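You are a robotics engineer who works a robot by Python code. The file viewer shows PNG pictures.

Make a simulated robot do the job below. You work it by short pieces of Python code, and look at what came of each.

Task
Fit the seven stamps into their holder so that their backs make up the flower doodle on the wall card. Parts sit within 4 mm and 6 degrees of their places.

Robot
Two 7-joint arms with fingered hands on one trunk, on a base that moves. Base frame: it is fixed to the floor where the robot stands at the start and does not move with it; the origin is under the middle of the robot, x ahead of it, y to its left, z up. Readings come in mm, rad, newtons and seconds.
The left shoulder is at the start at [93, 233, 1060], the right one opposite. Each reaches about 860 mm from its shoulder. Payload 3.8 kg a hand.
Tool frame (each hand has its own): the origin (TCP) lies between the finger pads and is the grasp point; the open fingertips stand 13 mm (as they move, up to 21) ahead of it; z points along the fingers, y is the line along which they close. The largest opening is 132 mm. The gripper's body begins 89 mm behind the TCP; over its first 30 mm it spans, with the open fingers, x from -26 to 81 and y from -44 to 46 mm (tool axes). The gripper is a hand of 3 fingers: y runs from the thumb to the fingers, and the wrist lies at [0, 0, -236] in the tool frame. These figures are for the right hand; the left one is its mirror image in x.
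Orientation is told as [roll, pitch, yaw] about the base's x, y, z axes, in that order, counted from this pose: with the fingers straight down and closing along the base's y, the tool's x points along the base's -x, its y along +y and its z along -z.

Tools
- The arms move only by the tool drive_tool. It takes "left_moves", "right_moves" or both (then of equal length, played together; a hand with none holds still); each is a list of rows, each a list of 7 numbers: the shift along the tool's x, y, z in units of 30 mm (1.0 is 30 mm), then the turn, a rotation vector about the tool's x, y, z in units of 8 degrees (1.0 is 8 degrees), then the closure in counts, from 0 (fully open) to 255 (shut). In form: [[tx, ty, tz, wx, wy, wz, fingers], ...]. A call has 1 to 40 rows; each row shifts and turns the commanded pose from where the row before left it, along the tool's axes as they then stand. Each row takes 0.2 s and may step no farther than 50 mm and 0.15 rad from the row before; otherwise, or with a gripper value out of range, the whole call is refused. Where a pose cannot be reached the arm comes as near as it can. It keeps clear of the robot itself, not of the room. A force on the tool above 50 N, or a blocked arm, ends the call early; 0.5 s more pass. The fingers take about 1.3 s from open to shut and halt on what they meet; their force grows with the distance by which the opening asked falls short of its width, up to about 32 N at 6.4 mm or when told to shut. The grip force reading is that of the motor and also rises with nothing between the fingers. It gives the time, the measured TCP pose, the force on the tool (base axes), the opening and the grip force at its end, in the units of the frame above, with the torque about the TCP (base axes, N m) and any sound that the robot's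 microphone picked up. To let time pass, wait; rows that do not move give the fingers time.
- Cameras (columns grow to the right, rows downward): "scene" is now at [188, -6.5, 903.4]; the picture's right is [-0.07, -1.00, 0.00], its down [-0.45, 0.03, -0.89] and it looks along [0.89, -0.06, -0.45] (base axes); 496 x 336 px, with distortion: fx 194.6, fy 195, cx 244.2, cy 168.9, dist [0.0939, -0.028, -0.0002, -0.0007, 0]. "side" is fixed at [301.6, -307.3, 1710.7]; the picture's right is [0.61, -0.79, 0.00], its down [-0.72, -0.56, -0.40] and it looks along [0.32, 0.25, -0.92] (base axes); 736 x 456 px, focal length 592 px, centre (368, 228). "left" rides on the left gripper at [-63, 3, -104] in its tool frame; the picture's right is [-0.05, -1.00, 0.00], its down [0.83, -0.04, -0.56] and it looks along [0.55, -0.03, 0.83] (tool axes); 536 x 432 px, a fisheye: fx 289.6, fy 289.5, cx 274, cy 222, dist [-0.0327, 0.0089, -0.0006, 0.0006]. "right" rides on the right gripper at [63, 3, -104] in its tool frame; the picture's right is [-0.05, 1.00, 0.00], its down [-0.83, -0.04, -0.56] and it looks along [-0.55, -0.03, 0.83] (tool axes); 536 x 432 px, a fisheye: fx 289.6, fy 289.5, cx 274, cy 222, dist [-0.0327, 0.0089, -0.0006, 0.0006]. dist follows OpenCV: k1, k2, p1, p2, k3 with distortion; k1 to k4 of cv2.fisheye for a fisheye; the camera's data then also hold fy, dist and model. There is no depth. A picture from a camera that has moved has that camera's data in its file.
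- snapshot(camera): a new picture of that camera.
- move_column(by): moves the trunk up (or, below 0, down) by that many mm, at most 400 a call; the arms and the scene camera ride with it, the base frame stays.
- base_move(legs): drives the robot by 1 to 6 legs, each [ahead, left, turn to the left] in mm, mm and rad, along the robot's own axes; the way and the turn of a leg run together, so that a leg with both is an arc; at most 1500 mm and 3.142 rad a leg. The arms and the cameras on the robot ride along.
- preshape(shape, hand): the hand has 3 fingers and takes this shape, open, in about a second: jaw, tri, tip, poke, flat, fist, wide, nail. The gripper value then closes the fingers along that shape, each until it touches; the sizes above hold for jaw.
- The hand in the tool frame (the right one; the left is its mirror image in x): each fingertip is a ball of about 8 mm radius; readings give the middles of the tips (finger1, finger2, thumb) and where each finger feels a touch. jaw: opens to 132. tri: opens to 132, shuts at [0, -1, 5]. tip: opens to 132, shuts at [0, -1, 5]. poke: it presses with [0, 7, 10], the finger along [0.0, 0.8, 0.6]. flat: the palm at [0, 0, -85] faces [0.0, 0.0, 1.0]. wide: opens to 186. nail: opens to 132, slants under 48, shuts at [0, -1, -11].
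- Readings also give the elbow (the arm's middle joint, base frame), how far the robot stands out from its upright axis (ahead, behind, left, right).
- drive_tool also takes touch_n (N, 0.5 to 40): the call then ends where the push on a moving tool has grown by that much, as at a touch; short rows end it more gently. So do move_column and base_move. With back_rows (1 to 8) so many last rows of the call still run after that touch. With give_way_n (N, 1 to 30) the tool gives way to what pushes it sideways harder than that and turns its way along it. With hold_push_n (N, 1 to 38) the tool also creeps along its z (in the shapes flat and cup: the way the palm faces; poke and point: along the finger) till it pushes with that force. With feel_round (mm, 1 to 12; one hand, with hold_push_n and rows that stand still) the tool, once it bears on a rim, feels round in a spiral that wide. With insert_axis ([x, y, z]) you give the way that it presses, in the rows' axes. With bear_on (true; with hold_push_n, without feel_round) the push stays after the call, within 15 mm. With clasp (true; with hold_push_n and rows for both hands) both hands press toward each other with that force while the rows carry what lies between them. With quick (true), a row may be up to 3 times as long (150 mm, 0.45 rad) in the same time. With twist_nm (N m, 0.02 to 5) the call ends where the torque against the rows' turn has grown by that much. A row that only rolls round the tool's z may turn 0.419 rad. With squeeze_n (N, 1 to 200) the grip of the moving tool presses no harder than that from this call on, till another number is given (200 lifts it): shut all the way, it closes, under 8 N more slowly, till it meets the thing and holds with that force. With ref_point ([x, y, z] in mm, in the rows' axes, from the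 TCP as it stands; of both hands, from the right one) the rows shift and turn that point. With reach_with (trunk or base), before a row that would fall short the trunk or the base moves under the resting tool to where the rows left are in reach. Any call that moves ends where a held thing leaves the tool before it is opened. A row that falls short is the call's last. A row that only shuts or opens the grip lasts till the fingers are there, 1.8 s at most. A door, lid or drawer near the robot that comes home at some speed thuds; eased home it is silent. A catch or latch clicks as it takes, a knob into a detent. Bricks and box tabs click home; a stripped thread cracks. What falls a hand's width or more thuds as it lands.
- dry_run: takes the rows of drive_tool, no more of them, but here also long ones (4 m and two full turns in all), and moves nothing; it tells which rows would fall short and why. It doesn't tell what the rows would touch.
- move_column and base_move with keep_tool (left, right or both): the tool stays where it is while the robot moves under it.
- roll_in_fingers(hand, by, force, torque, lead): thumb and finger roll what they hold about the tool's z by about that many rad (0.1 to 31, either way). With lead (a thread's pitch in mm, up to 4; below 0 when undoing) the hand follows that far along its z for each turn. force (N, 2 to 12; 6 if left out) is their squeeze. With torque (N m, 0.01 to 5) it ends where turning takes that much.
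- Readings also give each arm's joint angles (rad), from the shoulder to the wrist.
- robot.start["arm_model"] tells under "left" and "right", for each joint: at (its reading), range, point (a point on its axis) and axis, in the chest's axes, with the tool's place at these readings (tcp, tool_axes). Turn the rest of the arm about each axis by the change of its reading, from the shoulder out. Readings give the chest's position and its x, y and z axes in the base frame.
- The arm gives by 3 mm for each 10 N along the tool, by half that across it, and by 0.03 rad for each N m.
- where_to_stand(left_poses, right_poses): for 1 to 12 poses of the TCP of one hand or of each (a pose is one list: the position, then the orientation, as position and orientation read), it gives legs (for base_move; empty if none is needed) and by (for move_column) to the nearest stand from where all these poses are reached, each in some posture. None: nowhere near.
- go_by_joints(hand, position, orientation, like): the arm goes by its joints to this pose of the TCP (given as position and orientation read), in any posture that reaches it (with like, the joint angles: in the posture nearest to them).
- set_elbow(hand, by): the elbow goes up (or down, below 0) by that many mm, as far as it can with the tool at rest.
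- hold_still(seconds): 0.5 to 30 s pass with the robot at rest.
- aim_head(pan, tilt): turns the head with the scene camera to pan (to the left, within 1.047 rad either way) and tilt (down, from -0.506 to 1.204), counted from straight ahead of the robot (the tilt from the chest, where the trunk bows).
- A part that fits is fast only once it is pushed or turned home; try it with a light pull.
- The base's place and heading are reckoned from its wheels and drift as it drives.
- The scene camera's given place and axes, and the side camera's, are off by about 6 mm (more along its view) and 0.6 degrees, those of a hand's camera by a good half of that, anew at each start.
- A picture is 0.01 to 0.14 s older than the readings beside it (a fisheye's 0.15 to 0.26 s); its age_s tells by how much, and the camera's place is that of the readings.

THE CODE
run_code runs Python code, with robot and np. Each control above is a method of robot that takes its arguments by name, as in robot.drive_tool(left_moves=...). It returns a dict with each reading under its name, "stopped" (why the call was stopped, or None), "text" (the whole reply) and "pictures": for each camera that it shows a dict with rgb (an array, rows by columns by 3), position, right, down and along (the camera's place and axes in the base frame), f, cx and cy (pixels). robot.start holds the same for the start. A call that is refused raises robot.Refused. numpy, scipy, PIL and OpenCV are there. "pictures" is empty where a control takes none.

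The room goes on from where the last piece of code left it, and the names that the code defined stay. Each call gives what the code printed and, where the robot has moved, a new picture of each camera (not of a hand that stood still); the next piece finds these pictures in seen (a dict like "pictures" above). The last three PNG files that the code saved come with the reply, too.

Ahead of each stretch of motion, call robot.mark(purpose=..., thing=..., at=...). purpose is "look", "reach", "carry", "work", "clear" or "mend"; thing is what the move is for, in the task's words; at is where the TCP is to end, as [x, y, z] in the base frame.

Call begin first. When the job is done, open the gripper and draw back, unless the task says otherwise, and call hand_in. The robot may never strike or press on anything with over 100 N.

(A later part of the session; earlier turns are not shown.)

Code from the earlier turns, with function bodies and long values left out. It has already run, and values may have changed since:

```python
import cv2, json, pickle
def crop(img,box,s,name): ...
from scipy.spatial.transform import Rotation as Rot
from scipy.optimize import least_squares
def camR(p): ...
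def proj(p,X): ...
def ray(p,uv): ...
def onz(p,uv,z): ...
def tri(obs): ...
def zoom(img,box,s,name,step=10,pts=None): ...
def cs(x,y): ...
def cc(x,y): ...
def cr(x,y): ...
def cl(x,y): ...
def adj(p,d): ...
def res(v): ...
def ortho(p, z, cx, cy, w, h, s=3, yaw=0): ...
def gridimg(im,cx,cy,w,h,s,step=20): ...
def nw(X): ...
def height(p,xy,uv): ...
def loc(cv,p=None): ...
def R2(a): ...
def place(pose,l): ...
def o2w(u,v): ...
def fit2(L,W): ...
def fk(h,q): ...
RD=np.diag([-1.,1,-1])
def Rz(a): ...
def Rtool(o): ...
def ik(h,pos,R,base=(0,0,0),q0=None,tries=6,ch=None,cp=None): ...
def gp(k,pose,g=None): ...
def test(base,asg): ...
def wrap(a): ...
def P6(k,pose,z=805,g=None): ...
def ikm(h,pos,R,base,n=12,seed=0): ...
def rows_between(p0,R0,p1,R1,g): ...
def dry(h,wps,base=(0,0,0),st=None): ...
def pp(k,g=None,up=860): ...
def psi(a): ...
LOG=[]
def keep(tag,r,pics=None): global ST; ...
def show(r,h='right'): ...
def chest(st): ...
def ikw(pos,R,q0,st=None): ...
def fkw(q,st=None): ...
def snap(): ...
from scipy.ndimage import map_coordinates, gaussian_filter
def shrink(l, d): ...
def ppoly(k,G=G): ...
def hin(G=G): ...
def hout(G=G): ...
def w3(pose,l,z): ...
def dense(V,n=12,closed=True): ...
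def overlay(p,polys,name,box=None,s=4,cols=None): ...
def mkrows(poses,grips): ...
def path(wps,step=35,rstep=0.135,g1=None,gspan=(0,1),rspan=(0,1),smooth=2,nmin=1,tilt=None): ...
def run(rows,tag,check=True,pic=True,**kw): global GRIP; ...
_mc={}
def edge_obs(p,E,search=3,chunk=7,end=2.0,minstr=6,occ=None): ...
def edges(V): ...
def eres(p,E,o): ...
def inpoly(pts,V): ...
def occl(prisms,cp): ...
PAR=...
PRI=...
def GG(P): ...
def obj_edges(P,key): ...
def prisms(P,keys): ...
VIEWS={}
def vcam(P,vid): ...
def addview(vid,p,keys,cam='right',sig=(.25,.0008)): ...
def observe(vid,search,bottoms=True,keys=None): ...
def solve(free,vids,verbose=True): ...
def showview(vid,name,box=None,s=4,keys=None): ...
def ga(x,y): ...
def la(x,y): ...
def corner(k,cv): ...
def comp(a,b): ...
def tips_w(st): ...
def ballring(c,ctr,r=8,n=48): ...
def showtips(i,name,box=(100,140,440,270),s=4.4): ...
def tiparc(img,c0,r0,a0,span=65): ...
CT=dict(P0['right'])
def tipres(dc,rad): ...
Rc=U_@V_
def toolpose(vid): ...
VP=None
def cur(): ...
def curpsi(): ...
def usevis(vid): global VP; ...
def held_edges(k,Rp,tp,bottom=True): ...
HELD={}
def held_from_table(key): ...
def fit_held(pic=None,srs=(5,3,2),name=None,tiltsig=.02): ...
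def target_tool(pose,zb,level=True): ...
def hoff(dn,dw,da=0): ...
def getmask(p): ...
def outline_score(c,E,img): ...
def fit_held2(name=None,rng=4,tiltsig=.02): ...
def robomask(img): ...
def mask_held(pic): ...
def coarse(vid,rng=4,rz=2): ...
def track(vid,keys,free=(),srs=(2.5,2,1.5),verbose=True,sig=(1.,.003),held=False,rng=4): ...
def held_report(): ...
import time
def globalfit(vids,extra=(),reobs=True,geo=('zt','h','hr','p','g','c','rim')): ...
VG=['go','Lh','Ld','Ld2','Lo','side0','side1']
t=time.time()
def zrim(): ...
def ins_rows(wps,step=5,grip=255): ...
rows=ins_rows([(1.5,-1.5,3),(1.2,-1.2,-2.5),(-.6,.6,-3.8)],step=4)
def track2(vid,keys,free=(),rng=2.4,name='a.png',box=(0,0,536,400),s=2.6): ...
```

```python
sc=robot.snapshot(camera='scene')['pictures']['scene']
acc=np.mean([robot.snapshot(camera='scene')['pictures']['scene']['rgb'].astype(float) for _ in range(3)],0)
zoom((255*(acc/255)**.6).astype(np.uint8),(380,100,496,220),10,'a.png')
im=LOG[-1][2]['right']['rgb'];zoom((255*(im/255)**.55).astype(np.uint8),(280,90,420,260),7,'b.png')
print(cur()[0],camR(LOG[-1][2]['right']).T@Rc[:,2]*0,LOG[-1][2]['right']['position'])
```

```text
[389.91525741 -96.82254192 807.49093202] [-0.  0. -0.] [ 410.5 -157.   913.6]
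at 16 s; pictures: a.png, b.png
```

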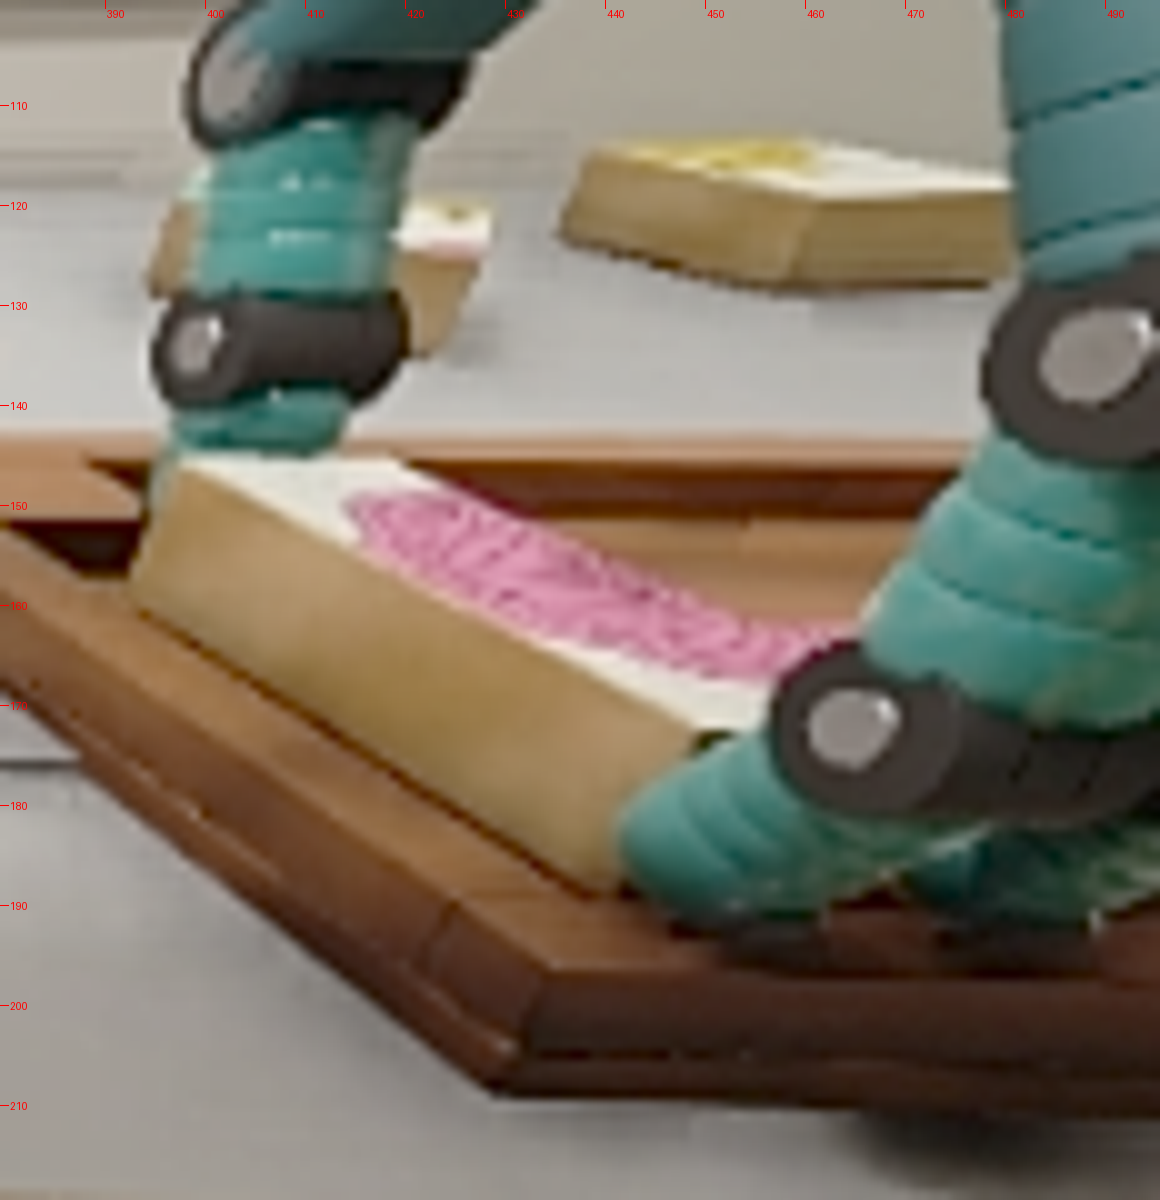

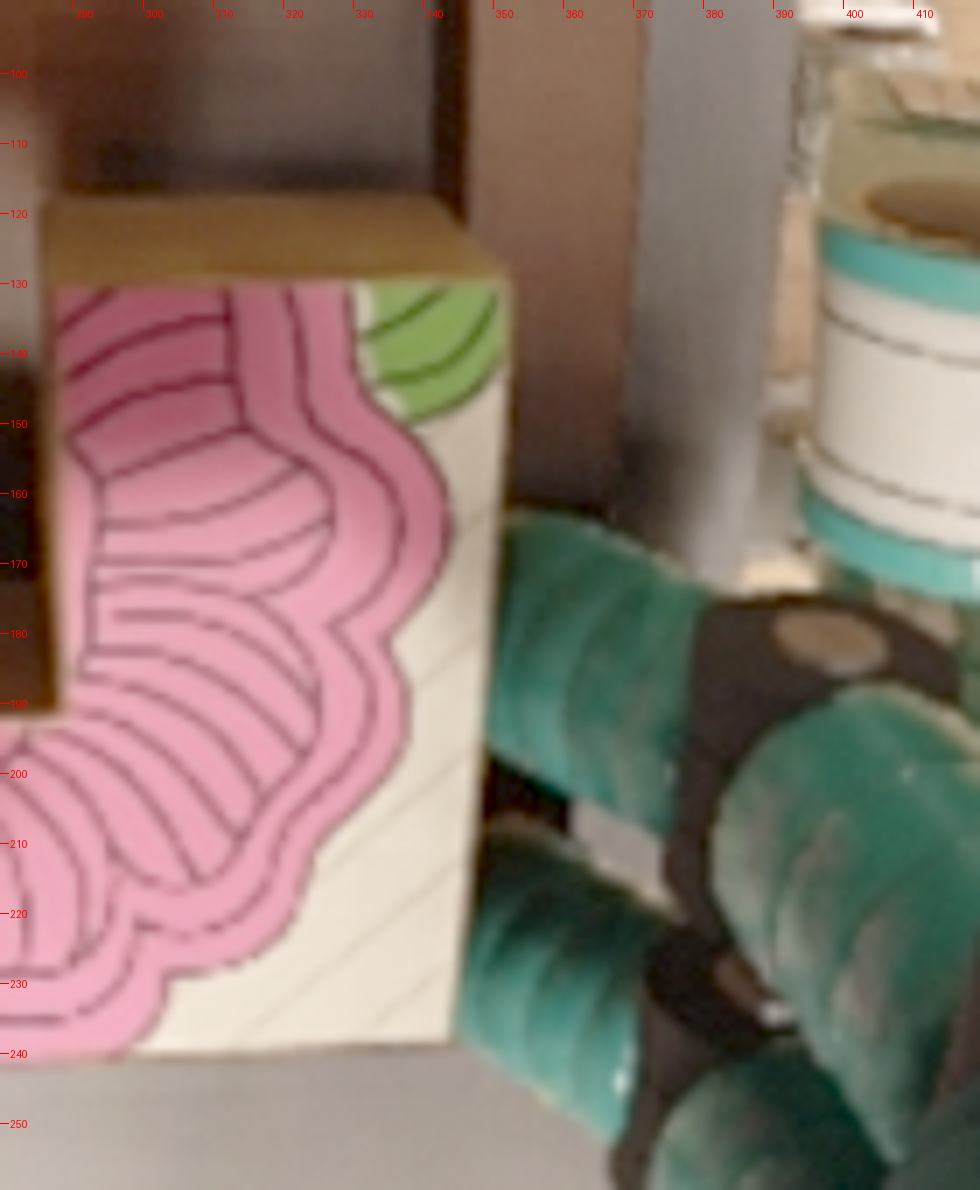

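```python
rows=ins_rows([(-.4,.5,-1.0)],step=2)
print(np.round(rows,3))
r=run(rows,'L_in2',check=False)
track2('Li2',['H','I0','T0','P0'],name=None)
```

```text
[[ -0.047   0.021  -0.005   0.045  -0.06    0.024 255.   ]
 [ -0.047   0.021  -0.005   0.      0.      0.    255.   ]]
stopped None
  position [388.8, -95.7, 810.9]
  orientation [-0.007, -0.012, 1.943]
  contact_force [2.3, -1.2, 0.8]
  wrist_torque [-0.01, 0.0, -0.03]
  opening 71.7
  finger_force 12.4
  fingertips [[11.8, 42.2, 4.5], [-12.3, 41.4, 5.0], [-0.3, -47.2, 3.4]]
  joint angles [1.564, 1.517, -1.021, 2.414, -1.552, 1.484, 1.417]
  elbow [421.9, -392.1, 1069.3]
  > right_touch: [[12.2, 37.6, 8.2], [-12.2, 35.5, 5.1], [0.3, -41.5, 3.5]]
coarse [0. 0. 0.] 68
held L change [-0.09  0.02  0.05] [ 0.08 -0.29  0.06] sd [0.09 0.05 0.17] [0.18 0.24 0.1 ] n 44 res 0.1
  grip point of top in tool [ 3.66 -4.07 -3.53] up in tool [-0.0059 -0.0014 -1.    ] north [ 0.0021 -1.      0.0014]
coarse [ 0.  -1.6 -2. ] 54
v_Li2 [ 0.1442 -2.3369  1.819   0.0018  0.0028  0.0012] +- [0.12  0.142 0.115 0.    0.001 0.001]
Li2 {'H': (48, 0.11), 'I0': (33, 0.37), 'T0': (36, 0.28), 'P0': (29, 0.11)}
held bottom vs nominal: north,west [-0.4  -0.41] yaw deg 0.13 z over rim [-0.7 -0.8 -1.  -1.1 -1.2 -1. ]
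at 17 s; pictures: scene, side
```

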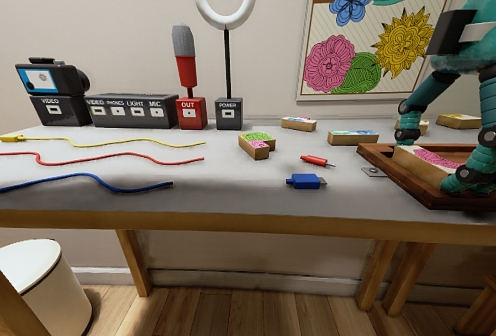

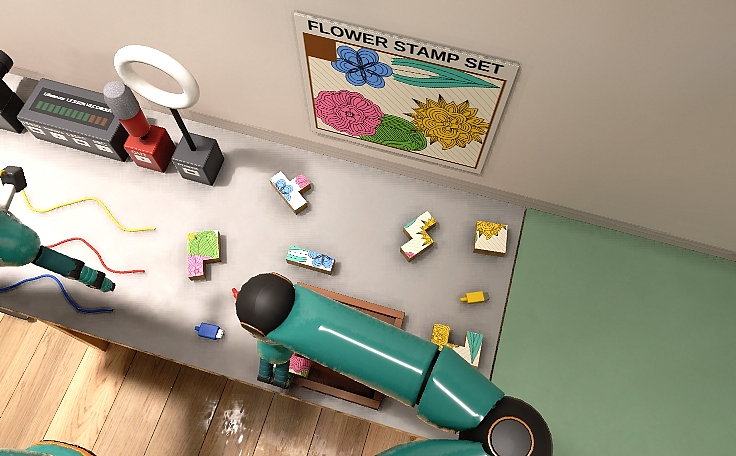

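```python
robot.mark(purpose='clear',thing='L-shaped stamp (pink flower)',at=[389,-96,811])
r=run([[0,0,0,0,0,0,98]],'L_rel',check=False)
PAR['L1']=hoff(-.4,-.2)
def seated(key):
    H=PAR['H'];k=key[0];l=ppoly(k,GG(PAR));d=(place(PAR[key],l)-H[:2])@R2(H[2])-l
    print(key,'north,west',d.mean(0).round(2),'yaw',np.degrees(wrap(PAR[key][2]-H[2])).round(2),'range n',d[:,0].min().round(1),d[:,0].max().round(1),'w',d[:,1].min().round(1),d[:,1].max().round(1))
```

```text
stopped None
  position [387.9, -95.2, 809.8]
  orientation [-0.005, -0.011, 1.943]
  contact_force [0.0, -0.3, -0.1]
  wrist_torque [0.02, 0.0, 0.05]
  opening 81.3
  finger_force 0.0
  fingertips [[11.7, 48.1, 5.1], [-11.6, 48.2, 6.1], [0.3, -51.2, 4.2]]
  joint angles [1.564, 1.517, -1.021, 2.416, -1.553, 1.482, 1.419]
  elbow [421.9, -392.1, 1069.3]
at 18 s; pictures: scene, right, side
```

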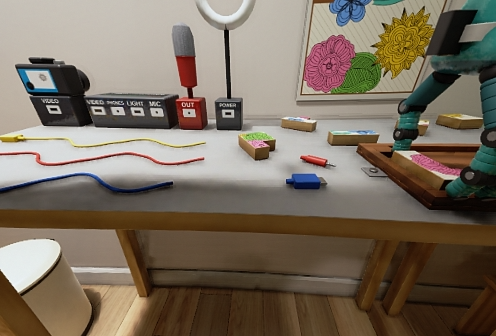

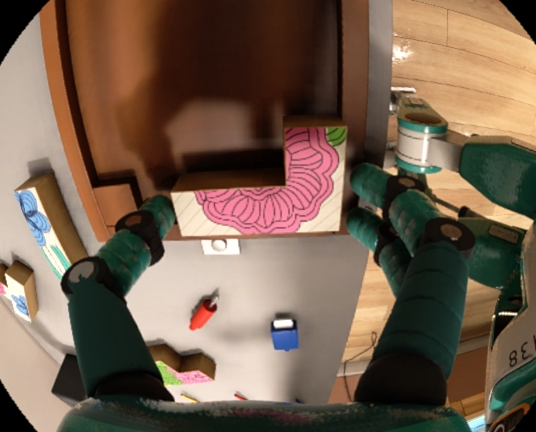

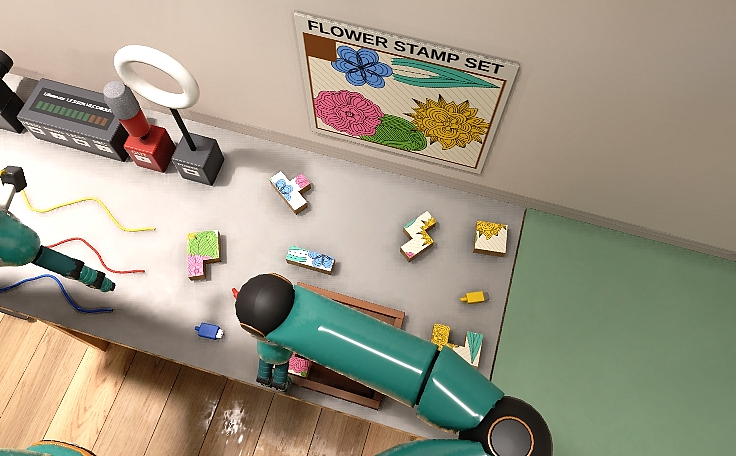

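```python
addview('Lr',LOG[-1][2]['right'],['H','I0','T0','P0'],sig=(1.,.003));PAR['v_Lr']=PAR['v_Li2'].copy()
coarse('Lr',2.4,2);VIEWS['Lr']['keys'].append('L1')
for sr in (3,2,1.5):
    observe('Lr',sr);solve(['v_Lr','L1','hf'],['Lr'],verbose=sr==1.5)
seated('L1');showview('Lr','a.png',(0,0,536,400),2.6)
# extra priors inside solve
EXTRA=[]
def solve(free,vids,verbose=True):
    sz=[len(PAR[k]) for k in free];ix=np.r_[0,np.cumsum(sz)]
    def unp(x):
        P=dict(PAR);P.update({k:x[ix[i]:ix[i+1]] for i,k in enumerate(free)});return P
    def f(x):
        P=unp(x);r=[];EC={}
        for vid in vids:
            c=vcam(P,vid)
            for key,o in VIEWS[vid]['obs'].items():
                if not len(o): continue
                if key not in EC: EC[key]=obj_edges(P,key)
                e=eres(c,EC[key],o)/.35;r.append(np.sign(e)*np.sqrt(2*np.log1p(e*e/2)))
        for k in free:
            if k in PRI: r.append((P[k]-PRI[k][0])/PRI[k][1])
            else: r.append((P[k]-PAR[k])/np.array([30,30,.5])[:len(P[k])])
        if 'dc' in free:
            for fn in EXTRA: r.append(np.atleast_1d(fn(P)))
        return np.concatenate(r)
    x0=np.concatenate([PAR[k] for k in free]);s=least_squares(f,x0,x_scale='jac',max_nfev=12,ftol=1e-5)
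    PAR.update({k:v.copy() for k,v in unp(s.x).items()})
    sd=np.sqrt(np.diag(np.linalg.pinv(s.jac.T@s.jac)))
    if verbose:
        for i,k in enumerate(free): print(k,PAR[k].round(4 if len(PAR[k])>1 else 2),'+-',sd[ix[i]:ix[i+1]].round(3))
        for vid in vids:
            c=vcam(PAR,vid);print(vid,{key:(len(o),float(np.median(np.abs(eres(c,obj_edges(PAR,key),o))).round(2))) for key,o in VIEWS[vid]['obs'].items() if len(o)})
def tp_(P,vid):
    c=vcam(P,vid);m=adj(CT,P['dc']);Rt=camR(c).T@camR(m);return c['position']-Rt@m['position'],Rt
EXTRA.append(lambda P:(tp_(P,'Li2')[0][2]-P['zt'][0]-P['hr'][0]-12.8)/.5)
PRI['dc']=(np.array([3,0.,-4,0,0,0]),np.r_[.8,2,5,[.006]*3]);PRI['zt']=(778,6);PRI['ds']=(np.zeros(6),np.r_[[8]*3,[.015]*3])
VG=['go','Lh','Ld','Ld2','Lo','Li2','Lr','side1']
globalfit(VG,extra=['hf']);seated('L1');print('cam in tool',adj(CT,PAR['dc'])['position'])
```

```text
coarse [0.  0.8 2. ] 56
v_Lr [ 0.5955 -1.0919  0.9478  0.0003 -0.0016 -0.0008] +- [0.112 0.096 0.107 0.    0.001 0.001]
L1 [ 439.7715 -146.8181    0.3682] +- [0.139 0.221 0.003]
hf [6.09] +- [0.276]
Lr {'H': (63, 0.14), 'I0': (34, 0.35), 'T0': (35, 0.24), 'P0': (30, 0.12), 'L1': (17, 0.1)}
L1 north,west [-0.7  -2.28] yaw -0.07 range n -0.7 -0.7 w -2.3 -2.2
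H [ 439.5052 -145.033     0.3678] +- [0.716 0.982 0.003]
I0 [565.1193   5.8441  -2.7693] +- [0.977 0.999 0.004]
L0 [659.829  -76.1445  -0.4311] +- [0.859 1.009 0.004]
L0b [610.1012 -95.185   -0.4301] +- [0.797 0.952 0.004]
L1 [ 439.6647 -147.3529    0.3682] +- [0.732 1.024 0.005]
O0 [ 745.7172 -175.5838    0.495 ] +- [0.911 1.104 0.007]
P0 [402.7211 156.5762   2.3623] +- [1.394 1.31  0.005]
S0 [ 648.8858 -149.9016    1.2776] +- [0.761 0.955 0.004]
T0 [628.3962 116.8784   2.8981] +- [1.291 1.139 0.004]
U0 [ 586.6584 -250.1998   -1.1563] +- [0.734 0.903 0.005]
v_go [-0.1105 -1.8409 -0.4826 -0.0031  0.0003  0.0089] +- [0.676 0.516 0.51  0.001 0.001 0.001]
v_Lh [ 0.9213 -0.1613  0.4945  0.0026  0.0025  0.0005] +- [0.553 0.529 0.448 0.002 0.001 0.001]
v_Ld [-1.2111  0.6747 -0.5774 -0.0034 -0.0013 -0.0037] +- [0.57  0.503 0.461 0.002 0.002 0.001]
v_Ld2 [ 0.0304  0.7861  0.3431  0.0025  0.0008 -0.0031] +- [0.509 0.466 0.435 0.002 0.002 0.001]
v_Lo [-1.4175  2.2161 -2.375   0.0002 -0.0019 -0.0027] +- [0.545 0.494 0.439 0.001 0.001 0.001]
v_Li2 [ 0.2735 -1.6129  1.692   0.0013  0.0028  0.0014] +- [0.55  0.5   0.441 0.001 0.001 0.001]
v_Lr [ 0.7046 -0.3135  0.8363 -0.0001 -0.0014 -0.0005] +- [0.551 0.495 0.442 0.001 0.001 0.001]
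ds [-7.11    2.1552 -1.5554 -0.0021  0.0087  0.0148] +- [2.364 2.286 1.821 0.002 0.002 0.003]
dc [ 2.482  -0.6936 -8.5453 -0.0003  0.0068  0.003 ] +- [0.656 0.863 0.679 0.001 0.002 0.003]
zt [781.18] +- [0.641]
h [20.51] +- [0.067]
hr [14.4] +- [0.133]
p [25.99] +- [0.044]
g [0.99] +- [0.045]
c [0.75] +- [0.088]
rim [11.72] +- [0.04]
hf [5.83] +- [0.325]
go {'H': (121, 0.12), 'L0': (44, 0.18), 'T0': (36, 0.17), 'I0': (35, 0.23), 'P0': (6, 0.53), 'O0': (41, 0.13), 'U0': (40, 0.17), 'S0': (20, 0.17)}
Lh {'H': (7, 0.24), 'L0': (43, 0.19), 'T0': (11, 0.23), 'I0': (37, 0.11), 'P0': (14, 0.11), 'S0': (14, 0.11)}
Ld {'L0b': (42, 0.15), 'T0': (7, 0.21), 'I0': (18, 0.29), 'S0': (12, 0.1)}
Ld2 {'L0b': (27, 0.11), 'I0': (36, 0.15), 'T0': (28, 0.17)}
Lo {'H': (54, 0.09), 'I0': (31, 0.22), 'T0': (41, 0.19), 'P0': (36, 0.09)}
Li2 {'H': (48, 0.09), 'I0': (31, 0.21), 'T0': (36, 0.22), 'P0': (29, 0.06)}
Lr {'H': (63, 0.13), 'I0': (33, 0.22), 'T0': (35, 0.19), 'P0': (30, 0.07), 'L1': (17, 0.07)}
side1 {'H': (142, 0.2), 'T0': (31, 0.11), 'L0': (33, 0.11), 'I0': (22, 0.1), 'O0': (27, 0.11), 'S0': (32, 0.07), 'U0': (39, 0.07)}
L1 north,west [-0.71 -2.24] yaw 0.03 range n -0.7 -0.7 w -2.3 -2.2
cam in tool [  68.17954632    5.7586074  -110.72501403]
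at 18 s; pictures: a.png
```

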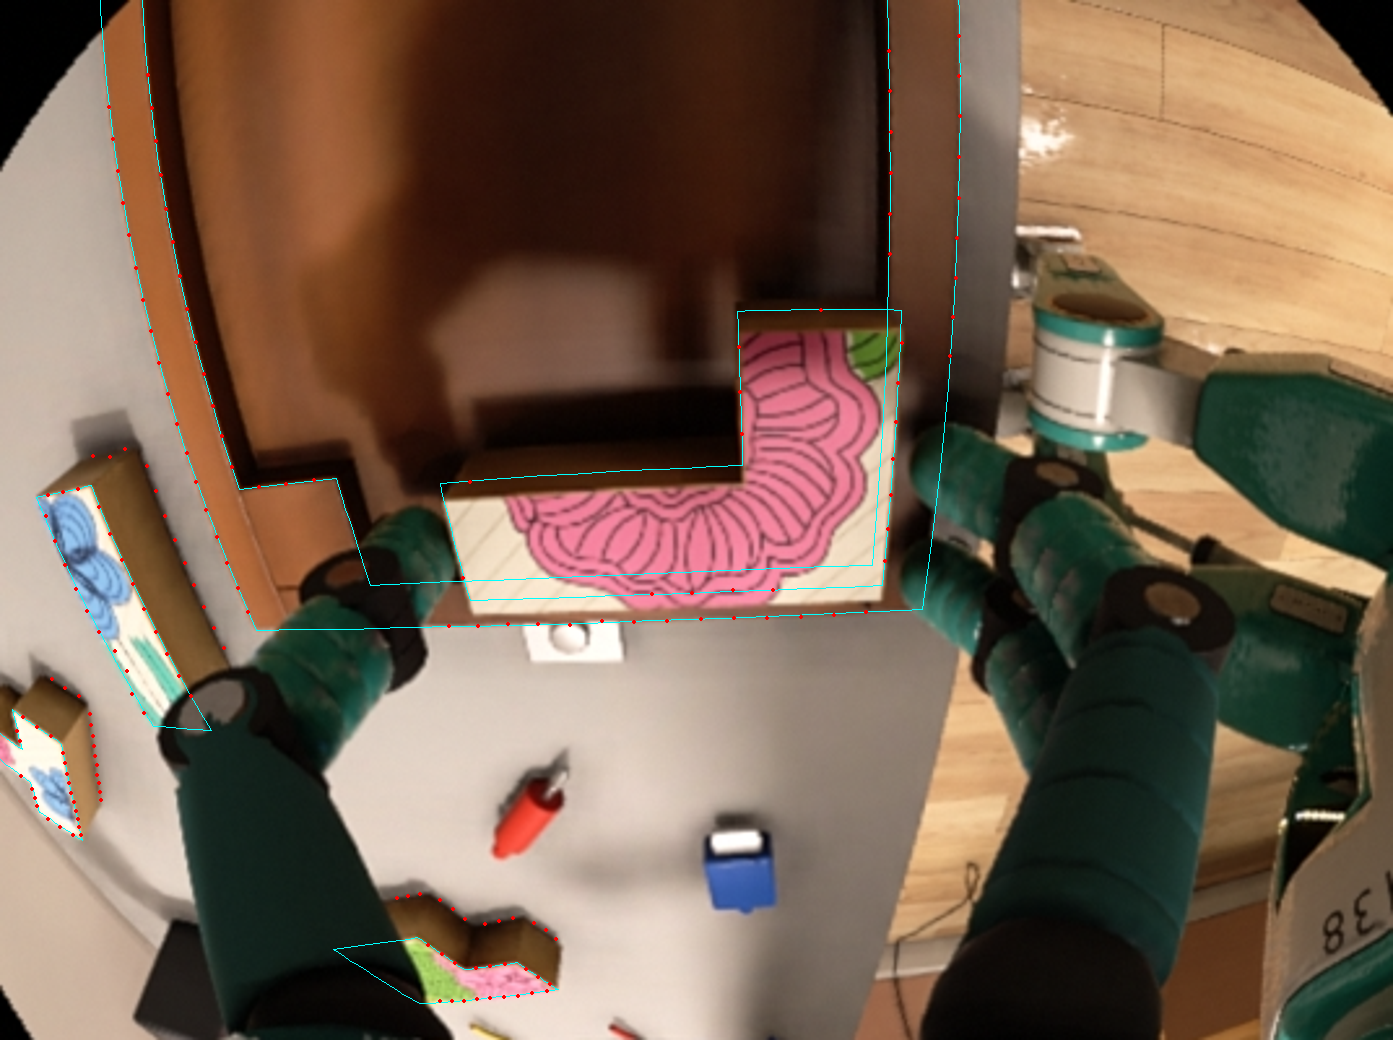

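```python
def coarse_piece(vid,key,rng=4,das=(-.03,0,.03),hfs=None):
    c=vcam(PAR,vid);img=gaussian_filter(c['rgb'].astype(float),(1,1,0));mask=getmask(c);k=key[0];l=ppoly(k,GG(PAR));ctr=l.mean(0);ps0=PAR[key].copy();best=None
    def smp(Q): return np.stack([map_coordinates(img[...,i],[Q[:,1],Q[:,0]],order=1,mode='nearest') for i in range(3)],-1)
    for hf in (hfs or [PAR['hf'][0]]):
      z=PAR['zt'][0]+PAR['h'][0]+(hf if key[1]!='0' else 0)
      for da in das:
        ps=np.r_[place(ps0,ctr)[0]-R2(ps0[2]+da)@ctr,ps0[2]+da];X3=[];NR=[]
        for a,b in edges(w3(ps,l,z)):
            n=max(2,int(np.linalg.norm(b-a)/2));x=a+(b-a)*np.linspace(.08,.92,n)[:,None];uv=proj(c,x);t=proj(c,x+(b-a)*.01)-uv;t/=np.linalg.norm(t,axis=1)[:,None]
            ok=(uv.min(1)>8)&(uv[:,0]<527)&(uv[:,1]<423);ok[ok]&=~mask[uv[ok,1].astype(int),uv[ok,0].astype(int)]
            X3.append(x[ok]);NR.append(np.c_[-t[ok,1],t[ok,0]])
        X3=np.vstack(X3);NR=np.vstack(NR)
        if len(X3)<5: continue
        for dx in np.arange(-rng,rng+.1,.6):
            for dy in np.arange(-rng,rng+.1,.6):
                uv=proj(c,X3+[dx,dy,0]);sc=np.minimum(np.linalg.norm(smp(uv+1.3*NR)-smp(uv-1.3*NR),axis=1),90).mean()
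                if best is None or sc>best[0]:best=(sc,ps+[dx,dy,0],hf,(da,dx,dy))
    if best is None: print('not visible',key);return
    PAR[key]=best[1];PAR['hf']=np.array([best[2]]);print('coarse',key,np.round(best[3],2),best[2],round(best[0]))
PAR['L1']=hoff(-.4,0);coarse_piece('Lr','L1',hfs=[3,4,5,6,7])
PRI['hf']=(5,2)
for sr in (2,1.5):
    observe('Lr',sr);solve(['v_Lr','L1','hf'],['Lr'],verbose=sr==1.5)
seated('L1');showview('Lr','a.png',(60,80,400,280),4.2)
```

```text
coarse L1 [ 0.  -0.4  0.8] 6 80
v_Lr [ 0.6935 -0.3122  0.8352 -0.0001 -0.0014 -0.0005] +- [0.107 0.094 0.104 0.    0.001 0.   ]
L1 [ 438.6448 -144.4926    0.3681] +- [0.105 0.159 0.002]
hf [6.19] +- [0.201]
Lr {'H': (64, 0.12), 'I0': (33, 0.22), 'T0': (35, 0.2), 'P0': (30, 0.07), 'L1': (31, 0.11)}
L1 north,west [-0.63  0.8 ] yaw 0.02 range n -0.6 -0.6 w 0.8 0.8
at 18 s; pictures: a.png
```

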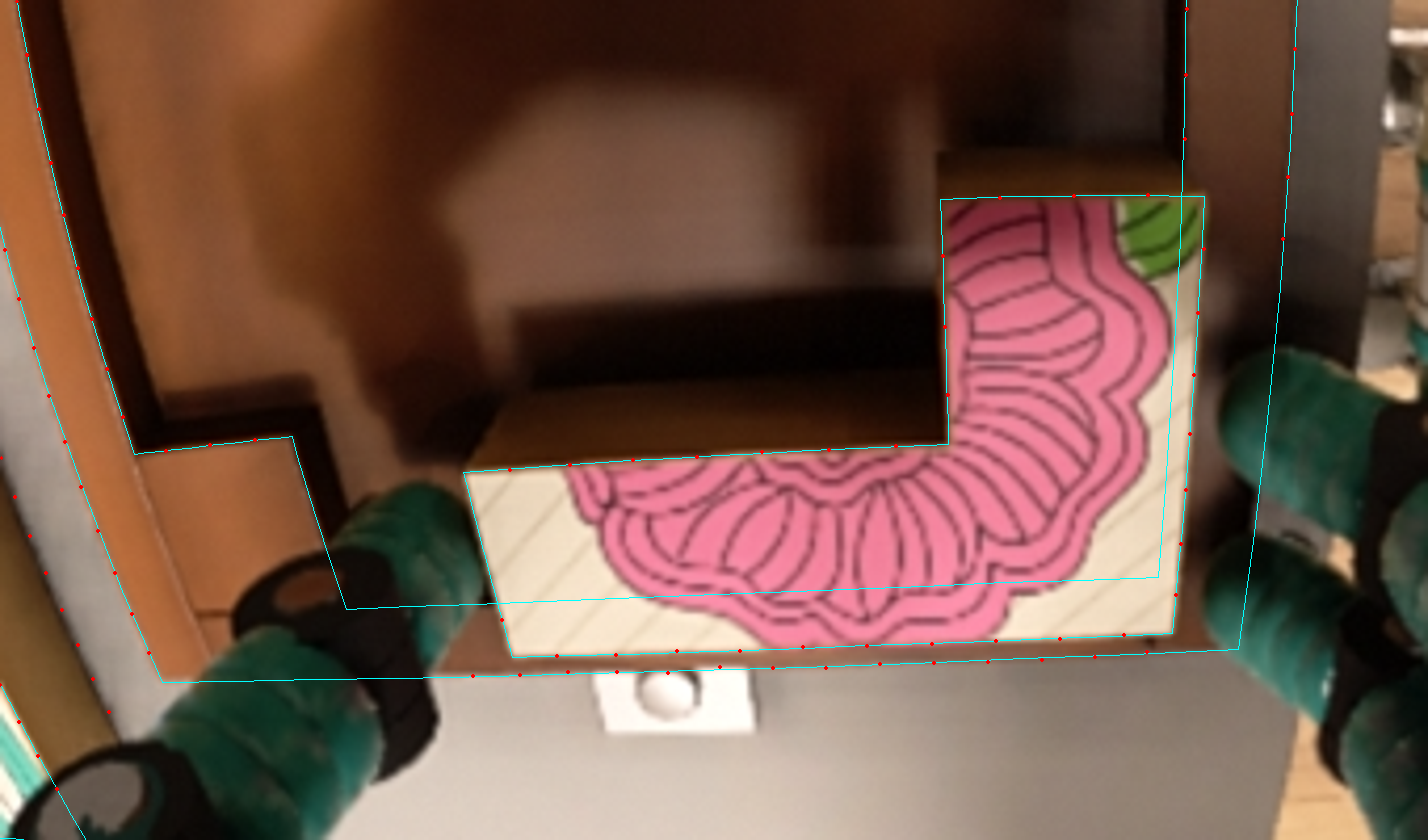

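```python
usevis('Lr');p,R=cur()
def ztop(): return PAR['zt'][0]+PAR['h'][0]
def gforopen(o): return float(np.clip((132-o)/.512,0,255))
xy,ps=gp('T',PAR['T0']);ps=psi(ps);print(xy,np.degrees(ps))
robot.mark(purpose='reach',thing='T-shaped stamp (blue flower, pink stem)',at=[float(xy[0]),float(xy[1]),801])
rows=path(([p+[0,0,55],np.r_[xy,p[2]+55],np.r_[xy,ztop()+36]],ps),step=32,rspan=(.15,.9),g1=gforopen(70),gspan=(.3,.9))
r=run(rows,'T_hover')
track('Th',['T0','I0'],rng=4)
showview('Th','a.png',(0,0,536,400),2.6);print(cur()[0],np.degrees(curpsi()))
```

```text
[606.37640818  82.16349318] 76.04782309456539
stopped None
  position [611.2, 79.5, 839.4]
  orientation [0.0, -0.001, 1.325]
  contact_force [0.0, 0.0, 0.5]
  wrist_torque [-0.01, -0.01, 0.01]
  opening 69.7
  finger_force 0.0
  fingertips [[11.7, 43.0, 4.6], [-12.4, 42.2, 7.0], [0.3, -44.5, 3.8]]
  joint angles [1.899, 0.862, -1.122, 1.119, -1.646, 1.667, 1.412]
  elbow [465.0, -182.4, 1046.8]
coarse [-2.4  0.8  1. ] 61
v_Th [ 2.1181  0.4815 -0.6343  0.0024  0.0013  0.0032] +- [0.417 0.398 0.257 0.002 0.002 0.002]
Th {'T0': (36, 0.16), 'I0': (5, 0.9)}
[608.38866763  79.97713616 838.44293498] 75.81235077441389
at 21 s; pictures: scene, right, side, a.png
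```

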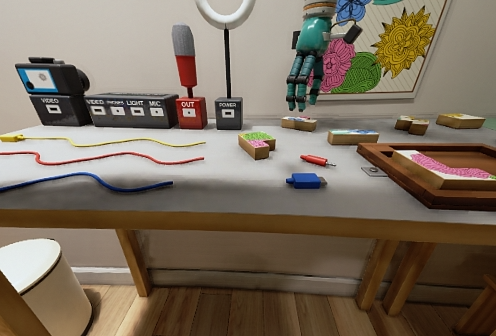

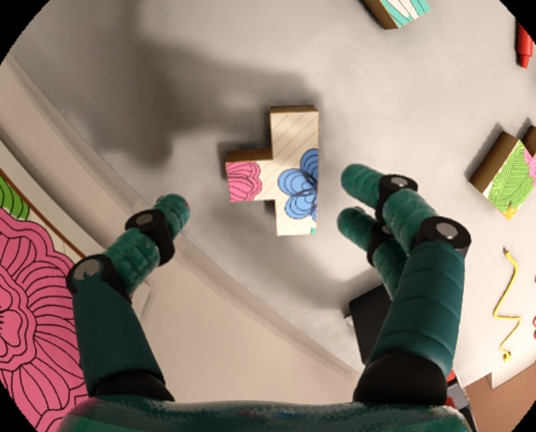

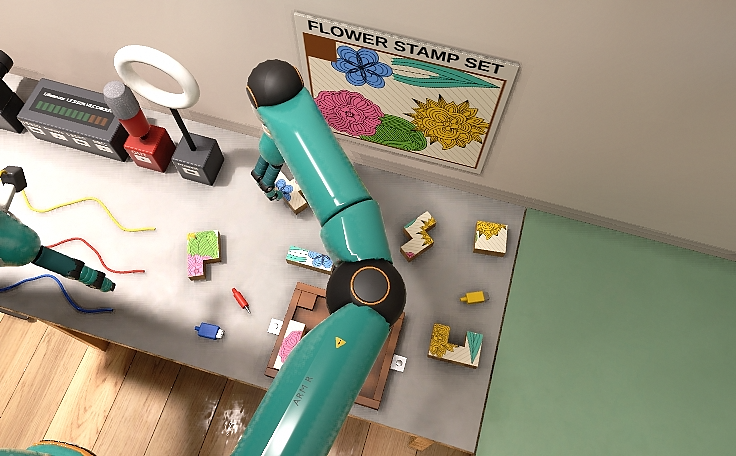

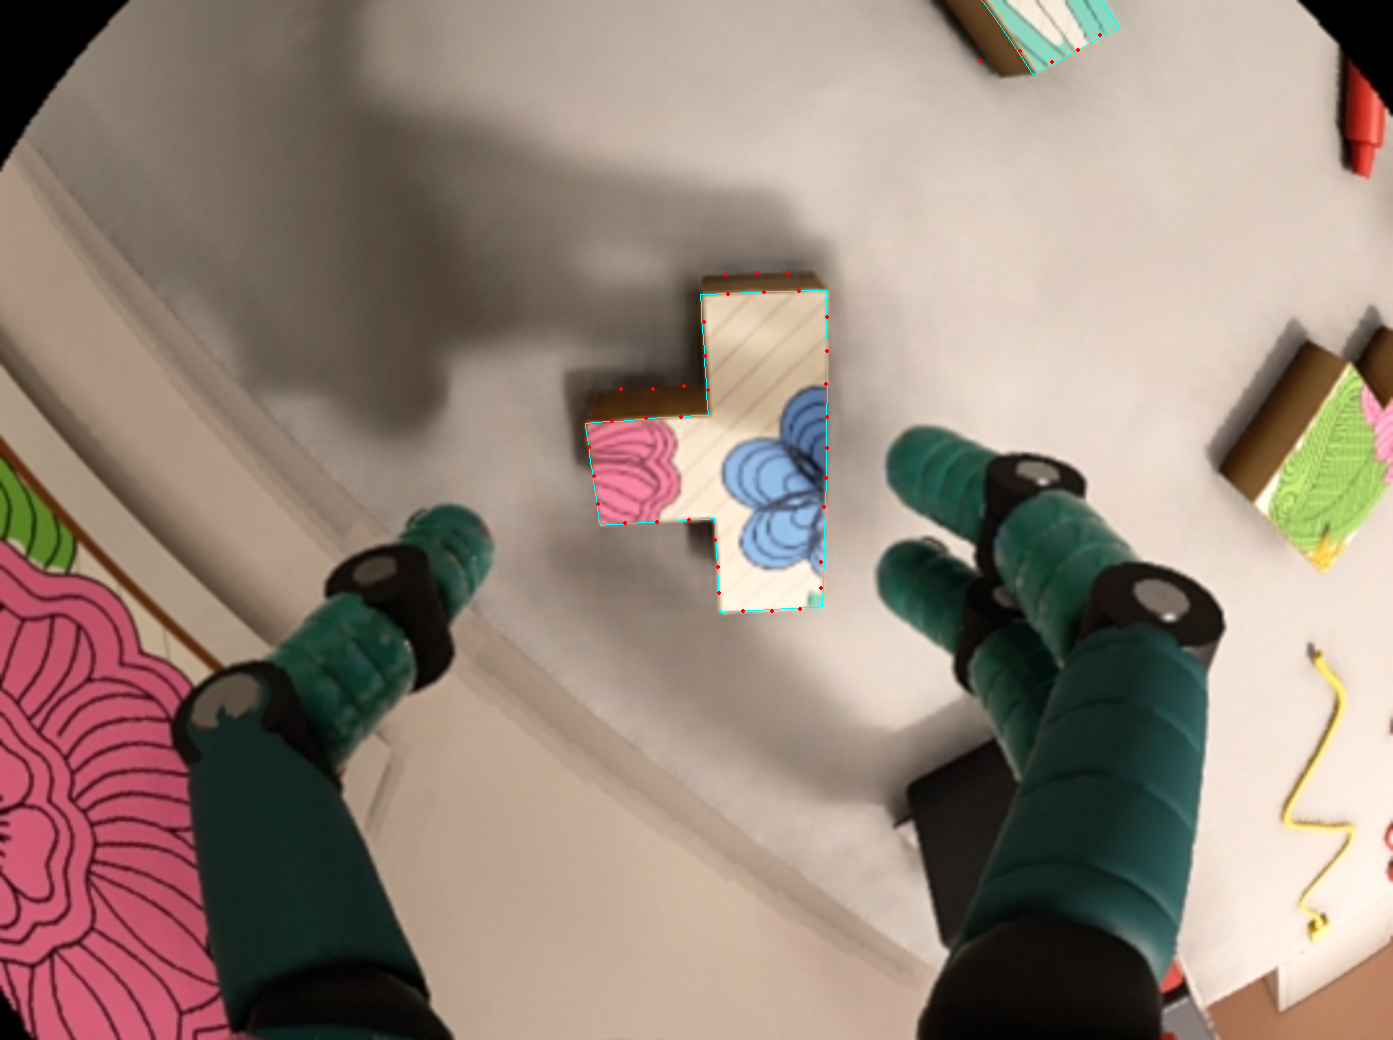

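```python
def showtips(name,box=(130,140,440,270),s=4.8):
    c=adj(CT,PAR['dc']);c['rgb']=LOG[-1][2]['right']['rgb']
    overlay(c,[ballring(c,np.array(t),7.5) for t in ST['right_fingertips']],name,box,s)
showtips('b.png')
print(np.abs(tipres(PAR['dc'],7.2)).mean())
def grasp_xy(k,key,yoff):
    xy,ps=gp(k,PAR[key]);ps=psi(ps);return xy-(Rz(ps)@RD)[:2,1]*yoff,ps
xy,ps=grasp_xy('T','T0',-1.0)
rows=path(([np.r_[xy,ztop()+18],np.r_[xy,ztop()]],ps),step=13,g1=gforopen(64))
r=run(rows,'T_down')
track('Td',['T0'],rng=3);print(cur()[0]-np.r_[xy,ztop()],np.degrees(curpsi()-ps))
showview('Td','a.png',(100,60,460,330),3.6)
```

```text
0.9021724779807665
stopped None
  position [606.3, 84.7, 803.0]
  orientation [-0.007, 0.003, 1.324]
  contact_force [-0.4, 0.8, -0.2]
  wrist_torque [0.02, 0.03, 0.03]
  opening 61.6
  finger_force 0.1
  fingertips [[12.0, 39.1, 4.9], [-12.4, 39.6, 4.8], [-0.1, -40.0, 3.8]]
  joint angles [1.85, 0.836, -1.143, 1.124, -1.677, 1.611, 1.428]
  elbow [465.6, -177.0, 1031.5]
coarse [-0.6 -0.6  0. ] 60
v_Td [-0.1777 -0.5404  0.0885 -0.0004  0.0018 -0.0011] +- [0.329 0.329 0.205 0.002 0.002 0.002]
Td {'T0': (33, 0.34)}
[ 1.23343474  2.46455284 -0.56178528] 0.02652919456904698
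at 22 s; pictures: scene, right, side, b.png, a.png
```

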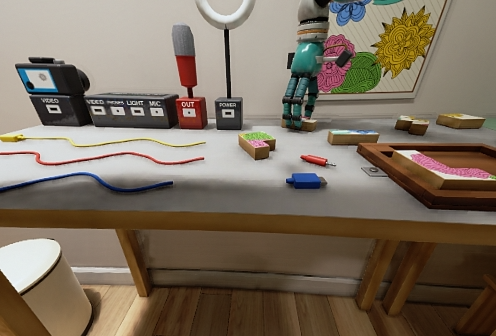

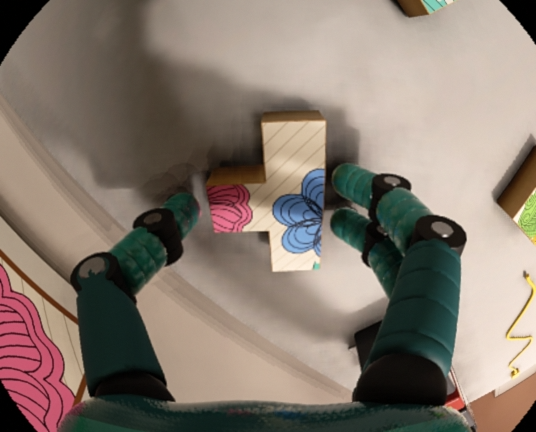

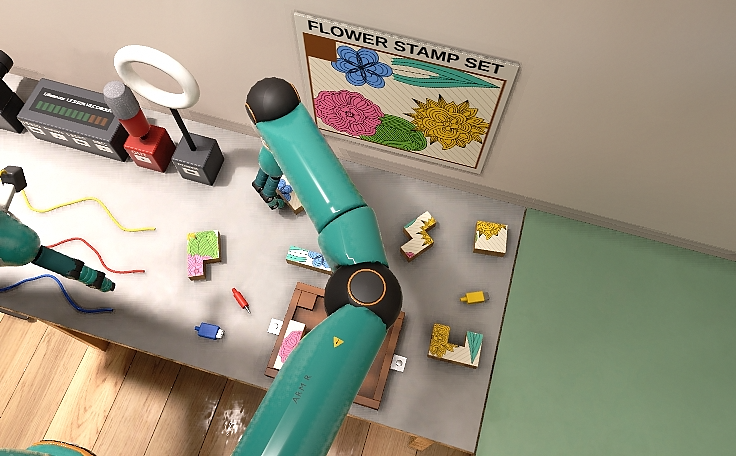

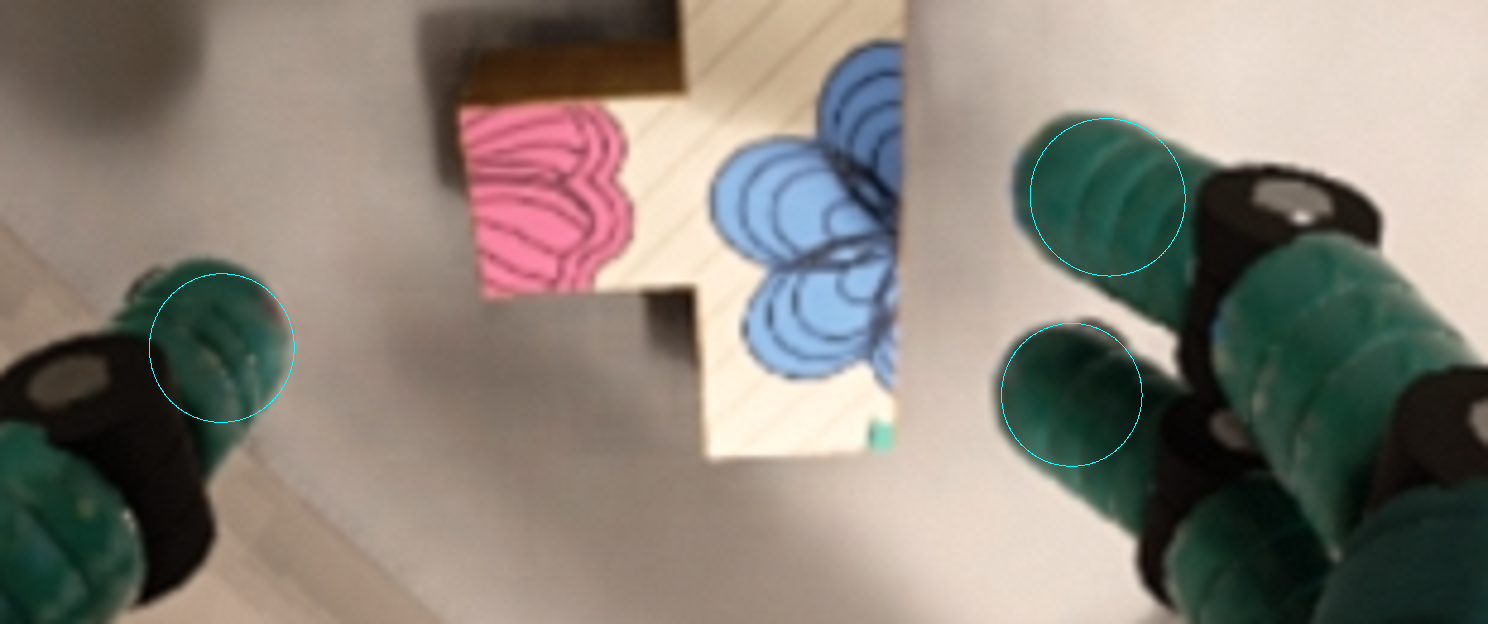

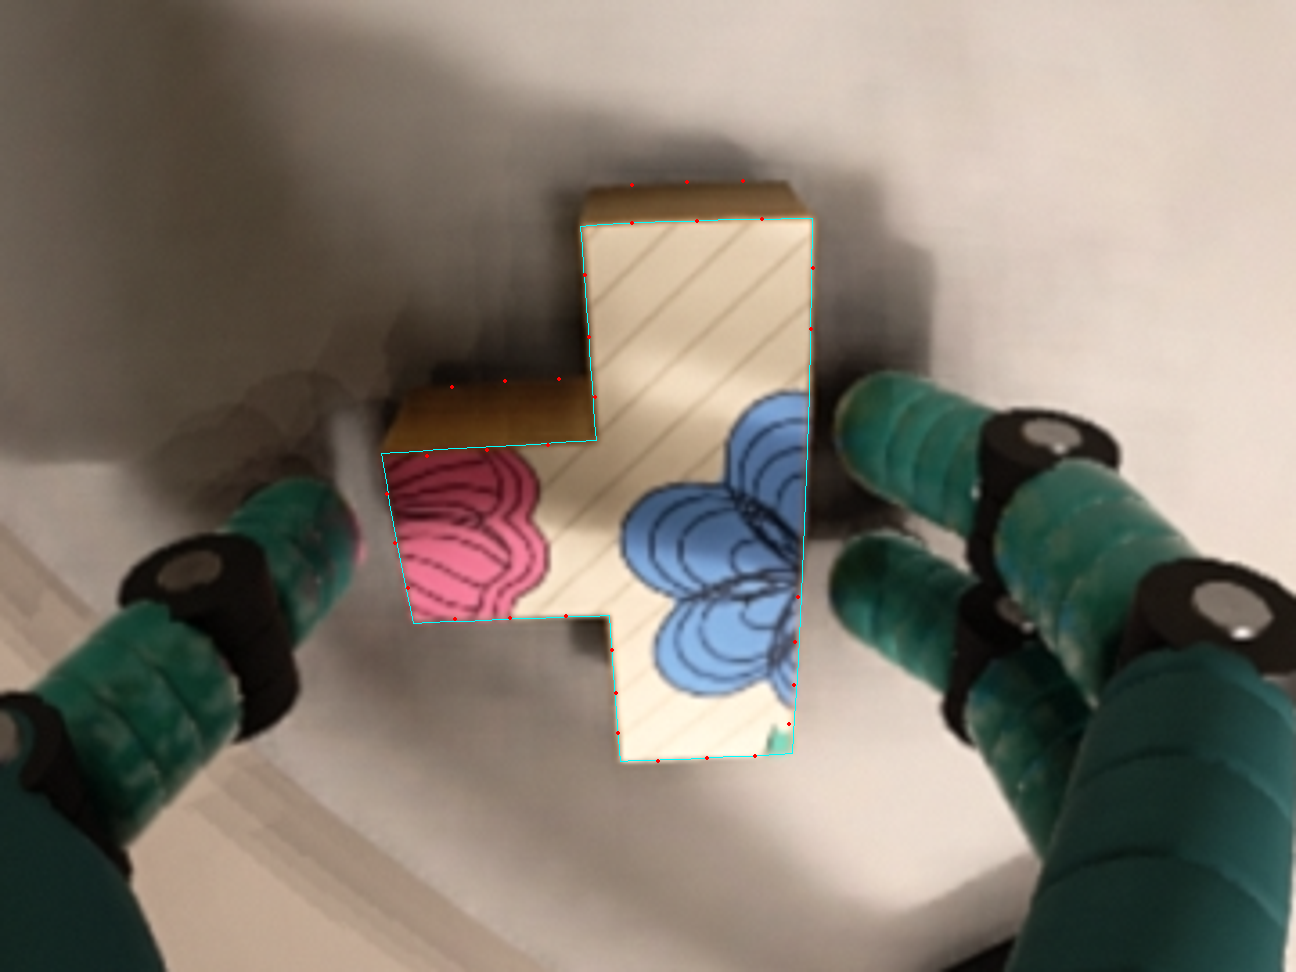

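```python
r=run([[0,0,0,0,0,0,255]],'T_grip',check=False,squeeze_n=12)
VP=(ST,VP[1],VP[2])
held_from_table('T0');fit_held2('a.png',rng=3.2)
def plan_carry(dn,dw,dz,ps_hint,up=50,rspan=(.08,.85),step=25):
    pt,ps,tilt=target_tool(hoff(dn,dw),zrim()+dz);p,R=cur()
    ps=ps+2*np.pi*np.round((np.radians(ps_hint)-ps)/(2*np.pi));zc=max(p[2]+up,pt[2]+26)
    print('target',pt.round(1),np.degrees(ps).round(1),'tilt',tilt.round(4))
    return path(([np.r_[p[:2],zc],np.r_[pt[:2],zc],pt],ps),step=step,rspan=rspan,tilt=tilt if np.linalg.norm(tilt)>.012 else None),pt
rows,pt=plan_carry(1.0,-2,17,291,up=55)
print(len(rows),robot.dry_run(right_moves=rows)['text'])
```

```text
stopped None
  position [606.5, 84.6, 803.2]
  orientation [-0.008, 0.003, 1.324]
  contact_force [0.2, 0.1, -0.1]
  wrist_torque [0.0, 0.0, 0.02]
  opening 48.0
  finger_force 12.7
  fingertips [[11.7, 31.0, 4.3], [-12.2, 31.2, 4.6], [0.4, -32.3, 4.0]]
  joint angles [1.85, 0.836, -1.143, 1.124, -1.677, 1.611, 1.428]
  elbow [465.6, -177.0, 1031.5]
  > right_touch: [[12.0, 25.4, 4.9], [-11.5, 24.8, 5.1], [-0.8, -26.6, 4.5]]
coarse [ 0.  -0.8 -1.6] 68
held T change [ 0.8   0.02 -1.44] [0.05 0.07 0.07] sd [0.1  0.04 0.19] [0.31 0.22 0.08] n 45 res 0.2
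  grip point of top in tool [ 2.69 -1.98 -1.99] up in tool [ 0.0024 -0.0061 -1.    ] north [-0.0017  1.     -0.0061]
target [ 442.1 -107.3  831.1] 291.2 tilt [ 0.      0.0066 -0.    ]
31 every row is in reach
right fingertips at the last pose, as now bent (base frame): [[466.0, -85.0, 828.0], [475.0, -107.0, 828.0], [412.0, -119.0, 829.0]]
at 23 s; pictures: scene, right, side, a.png
```

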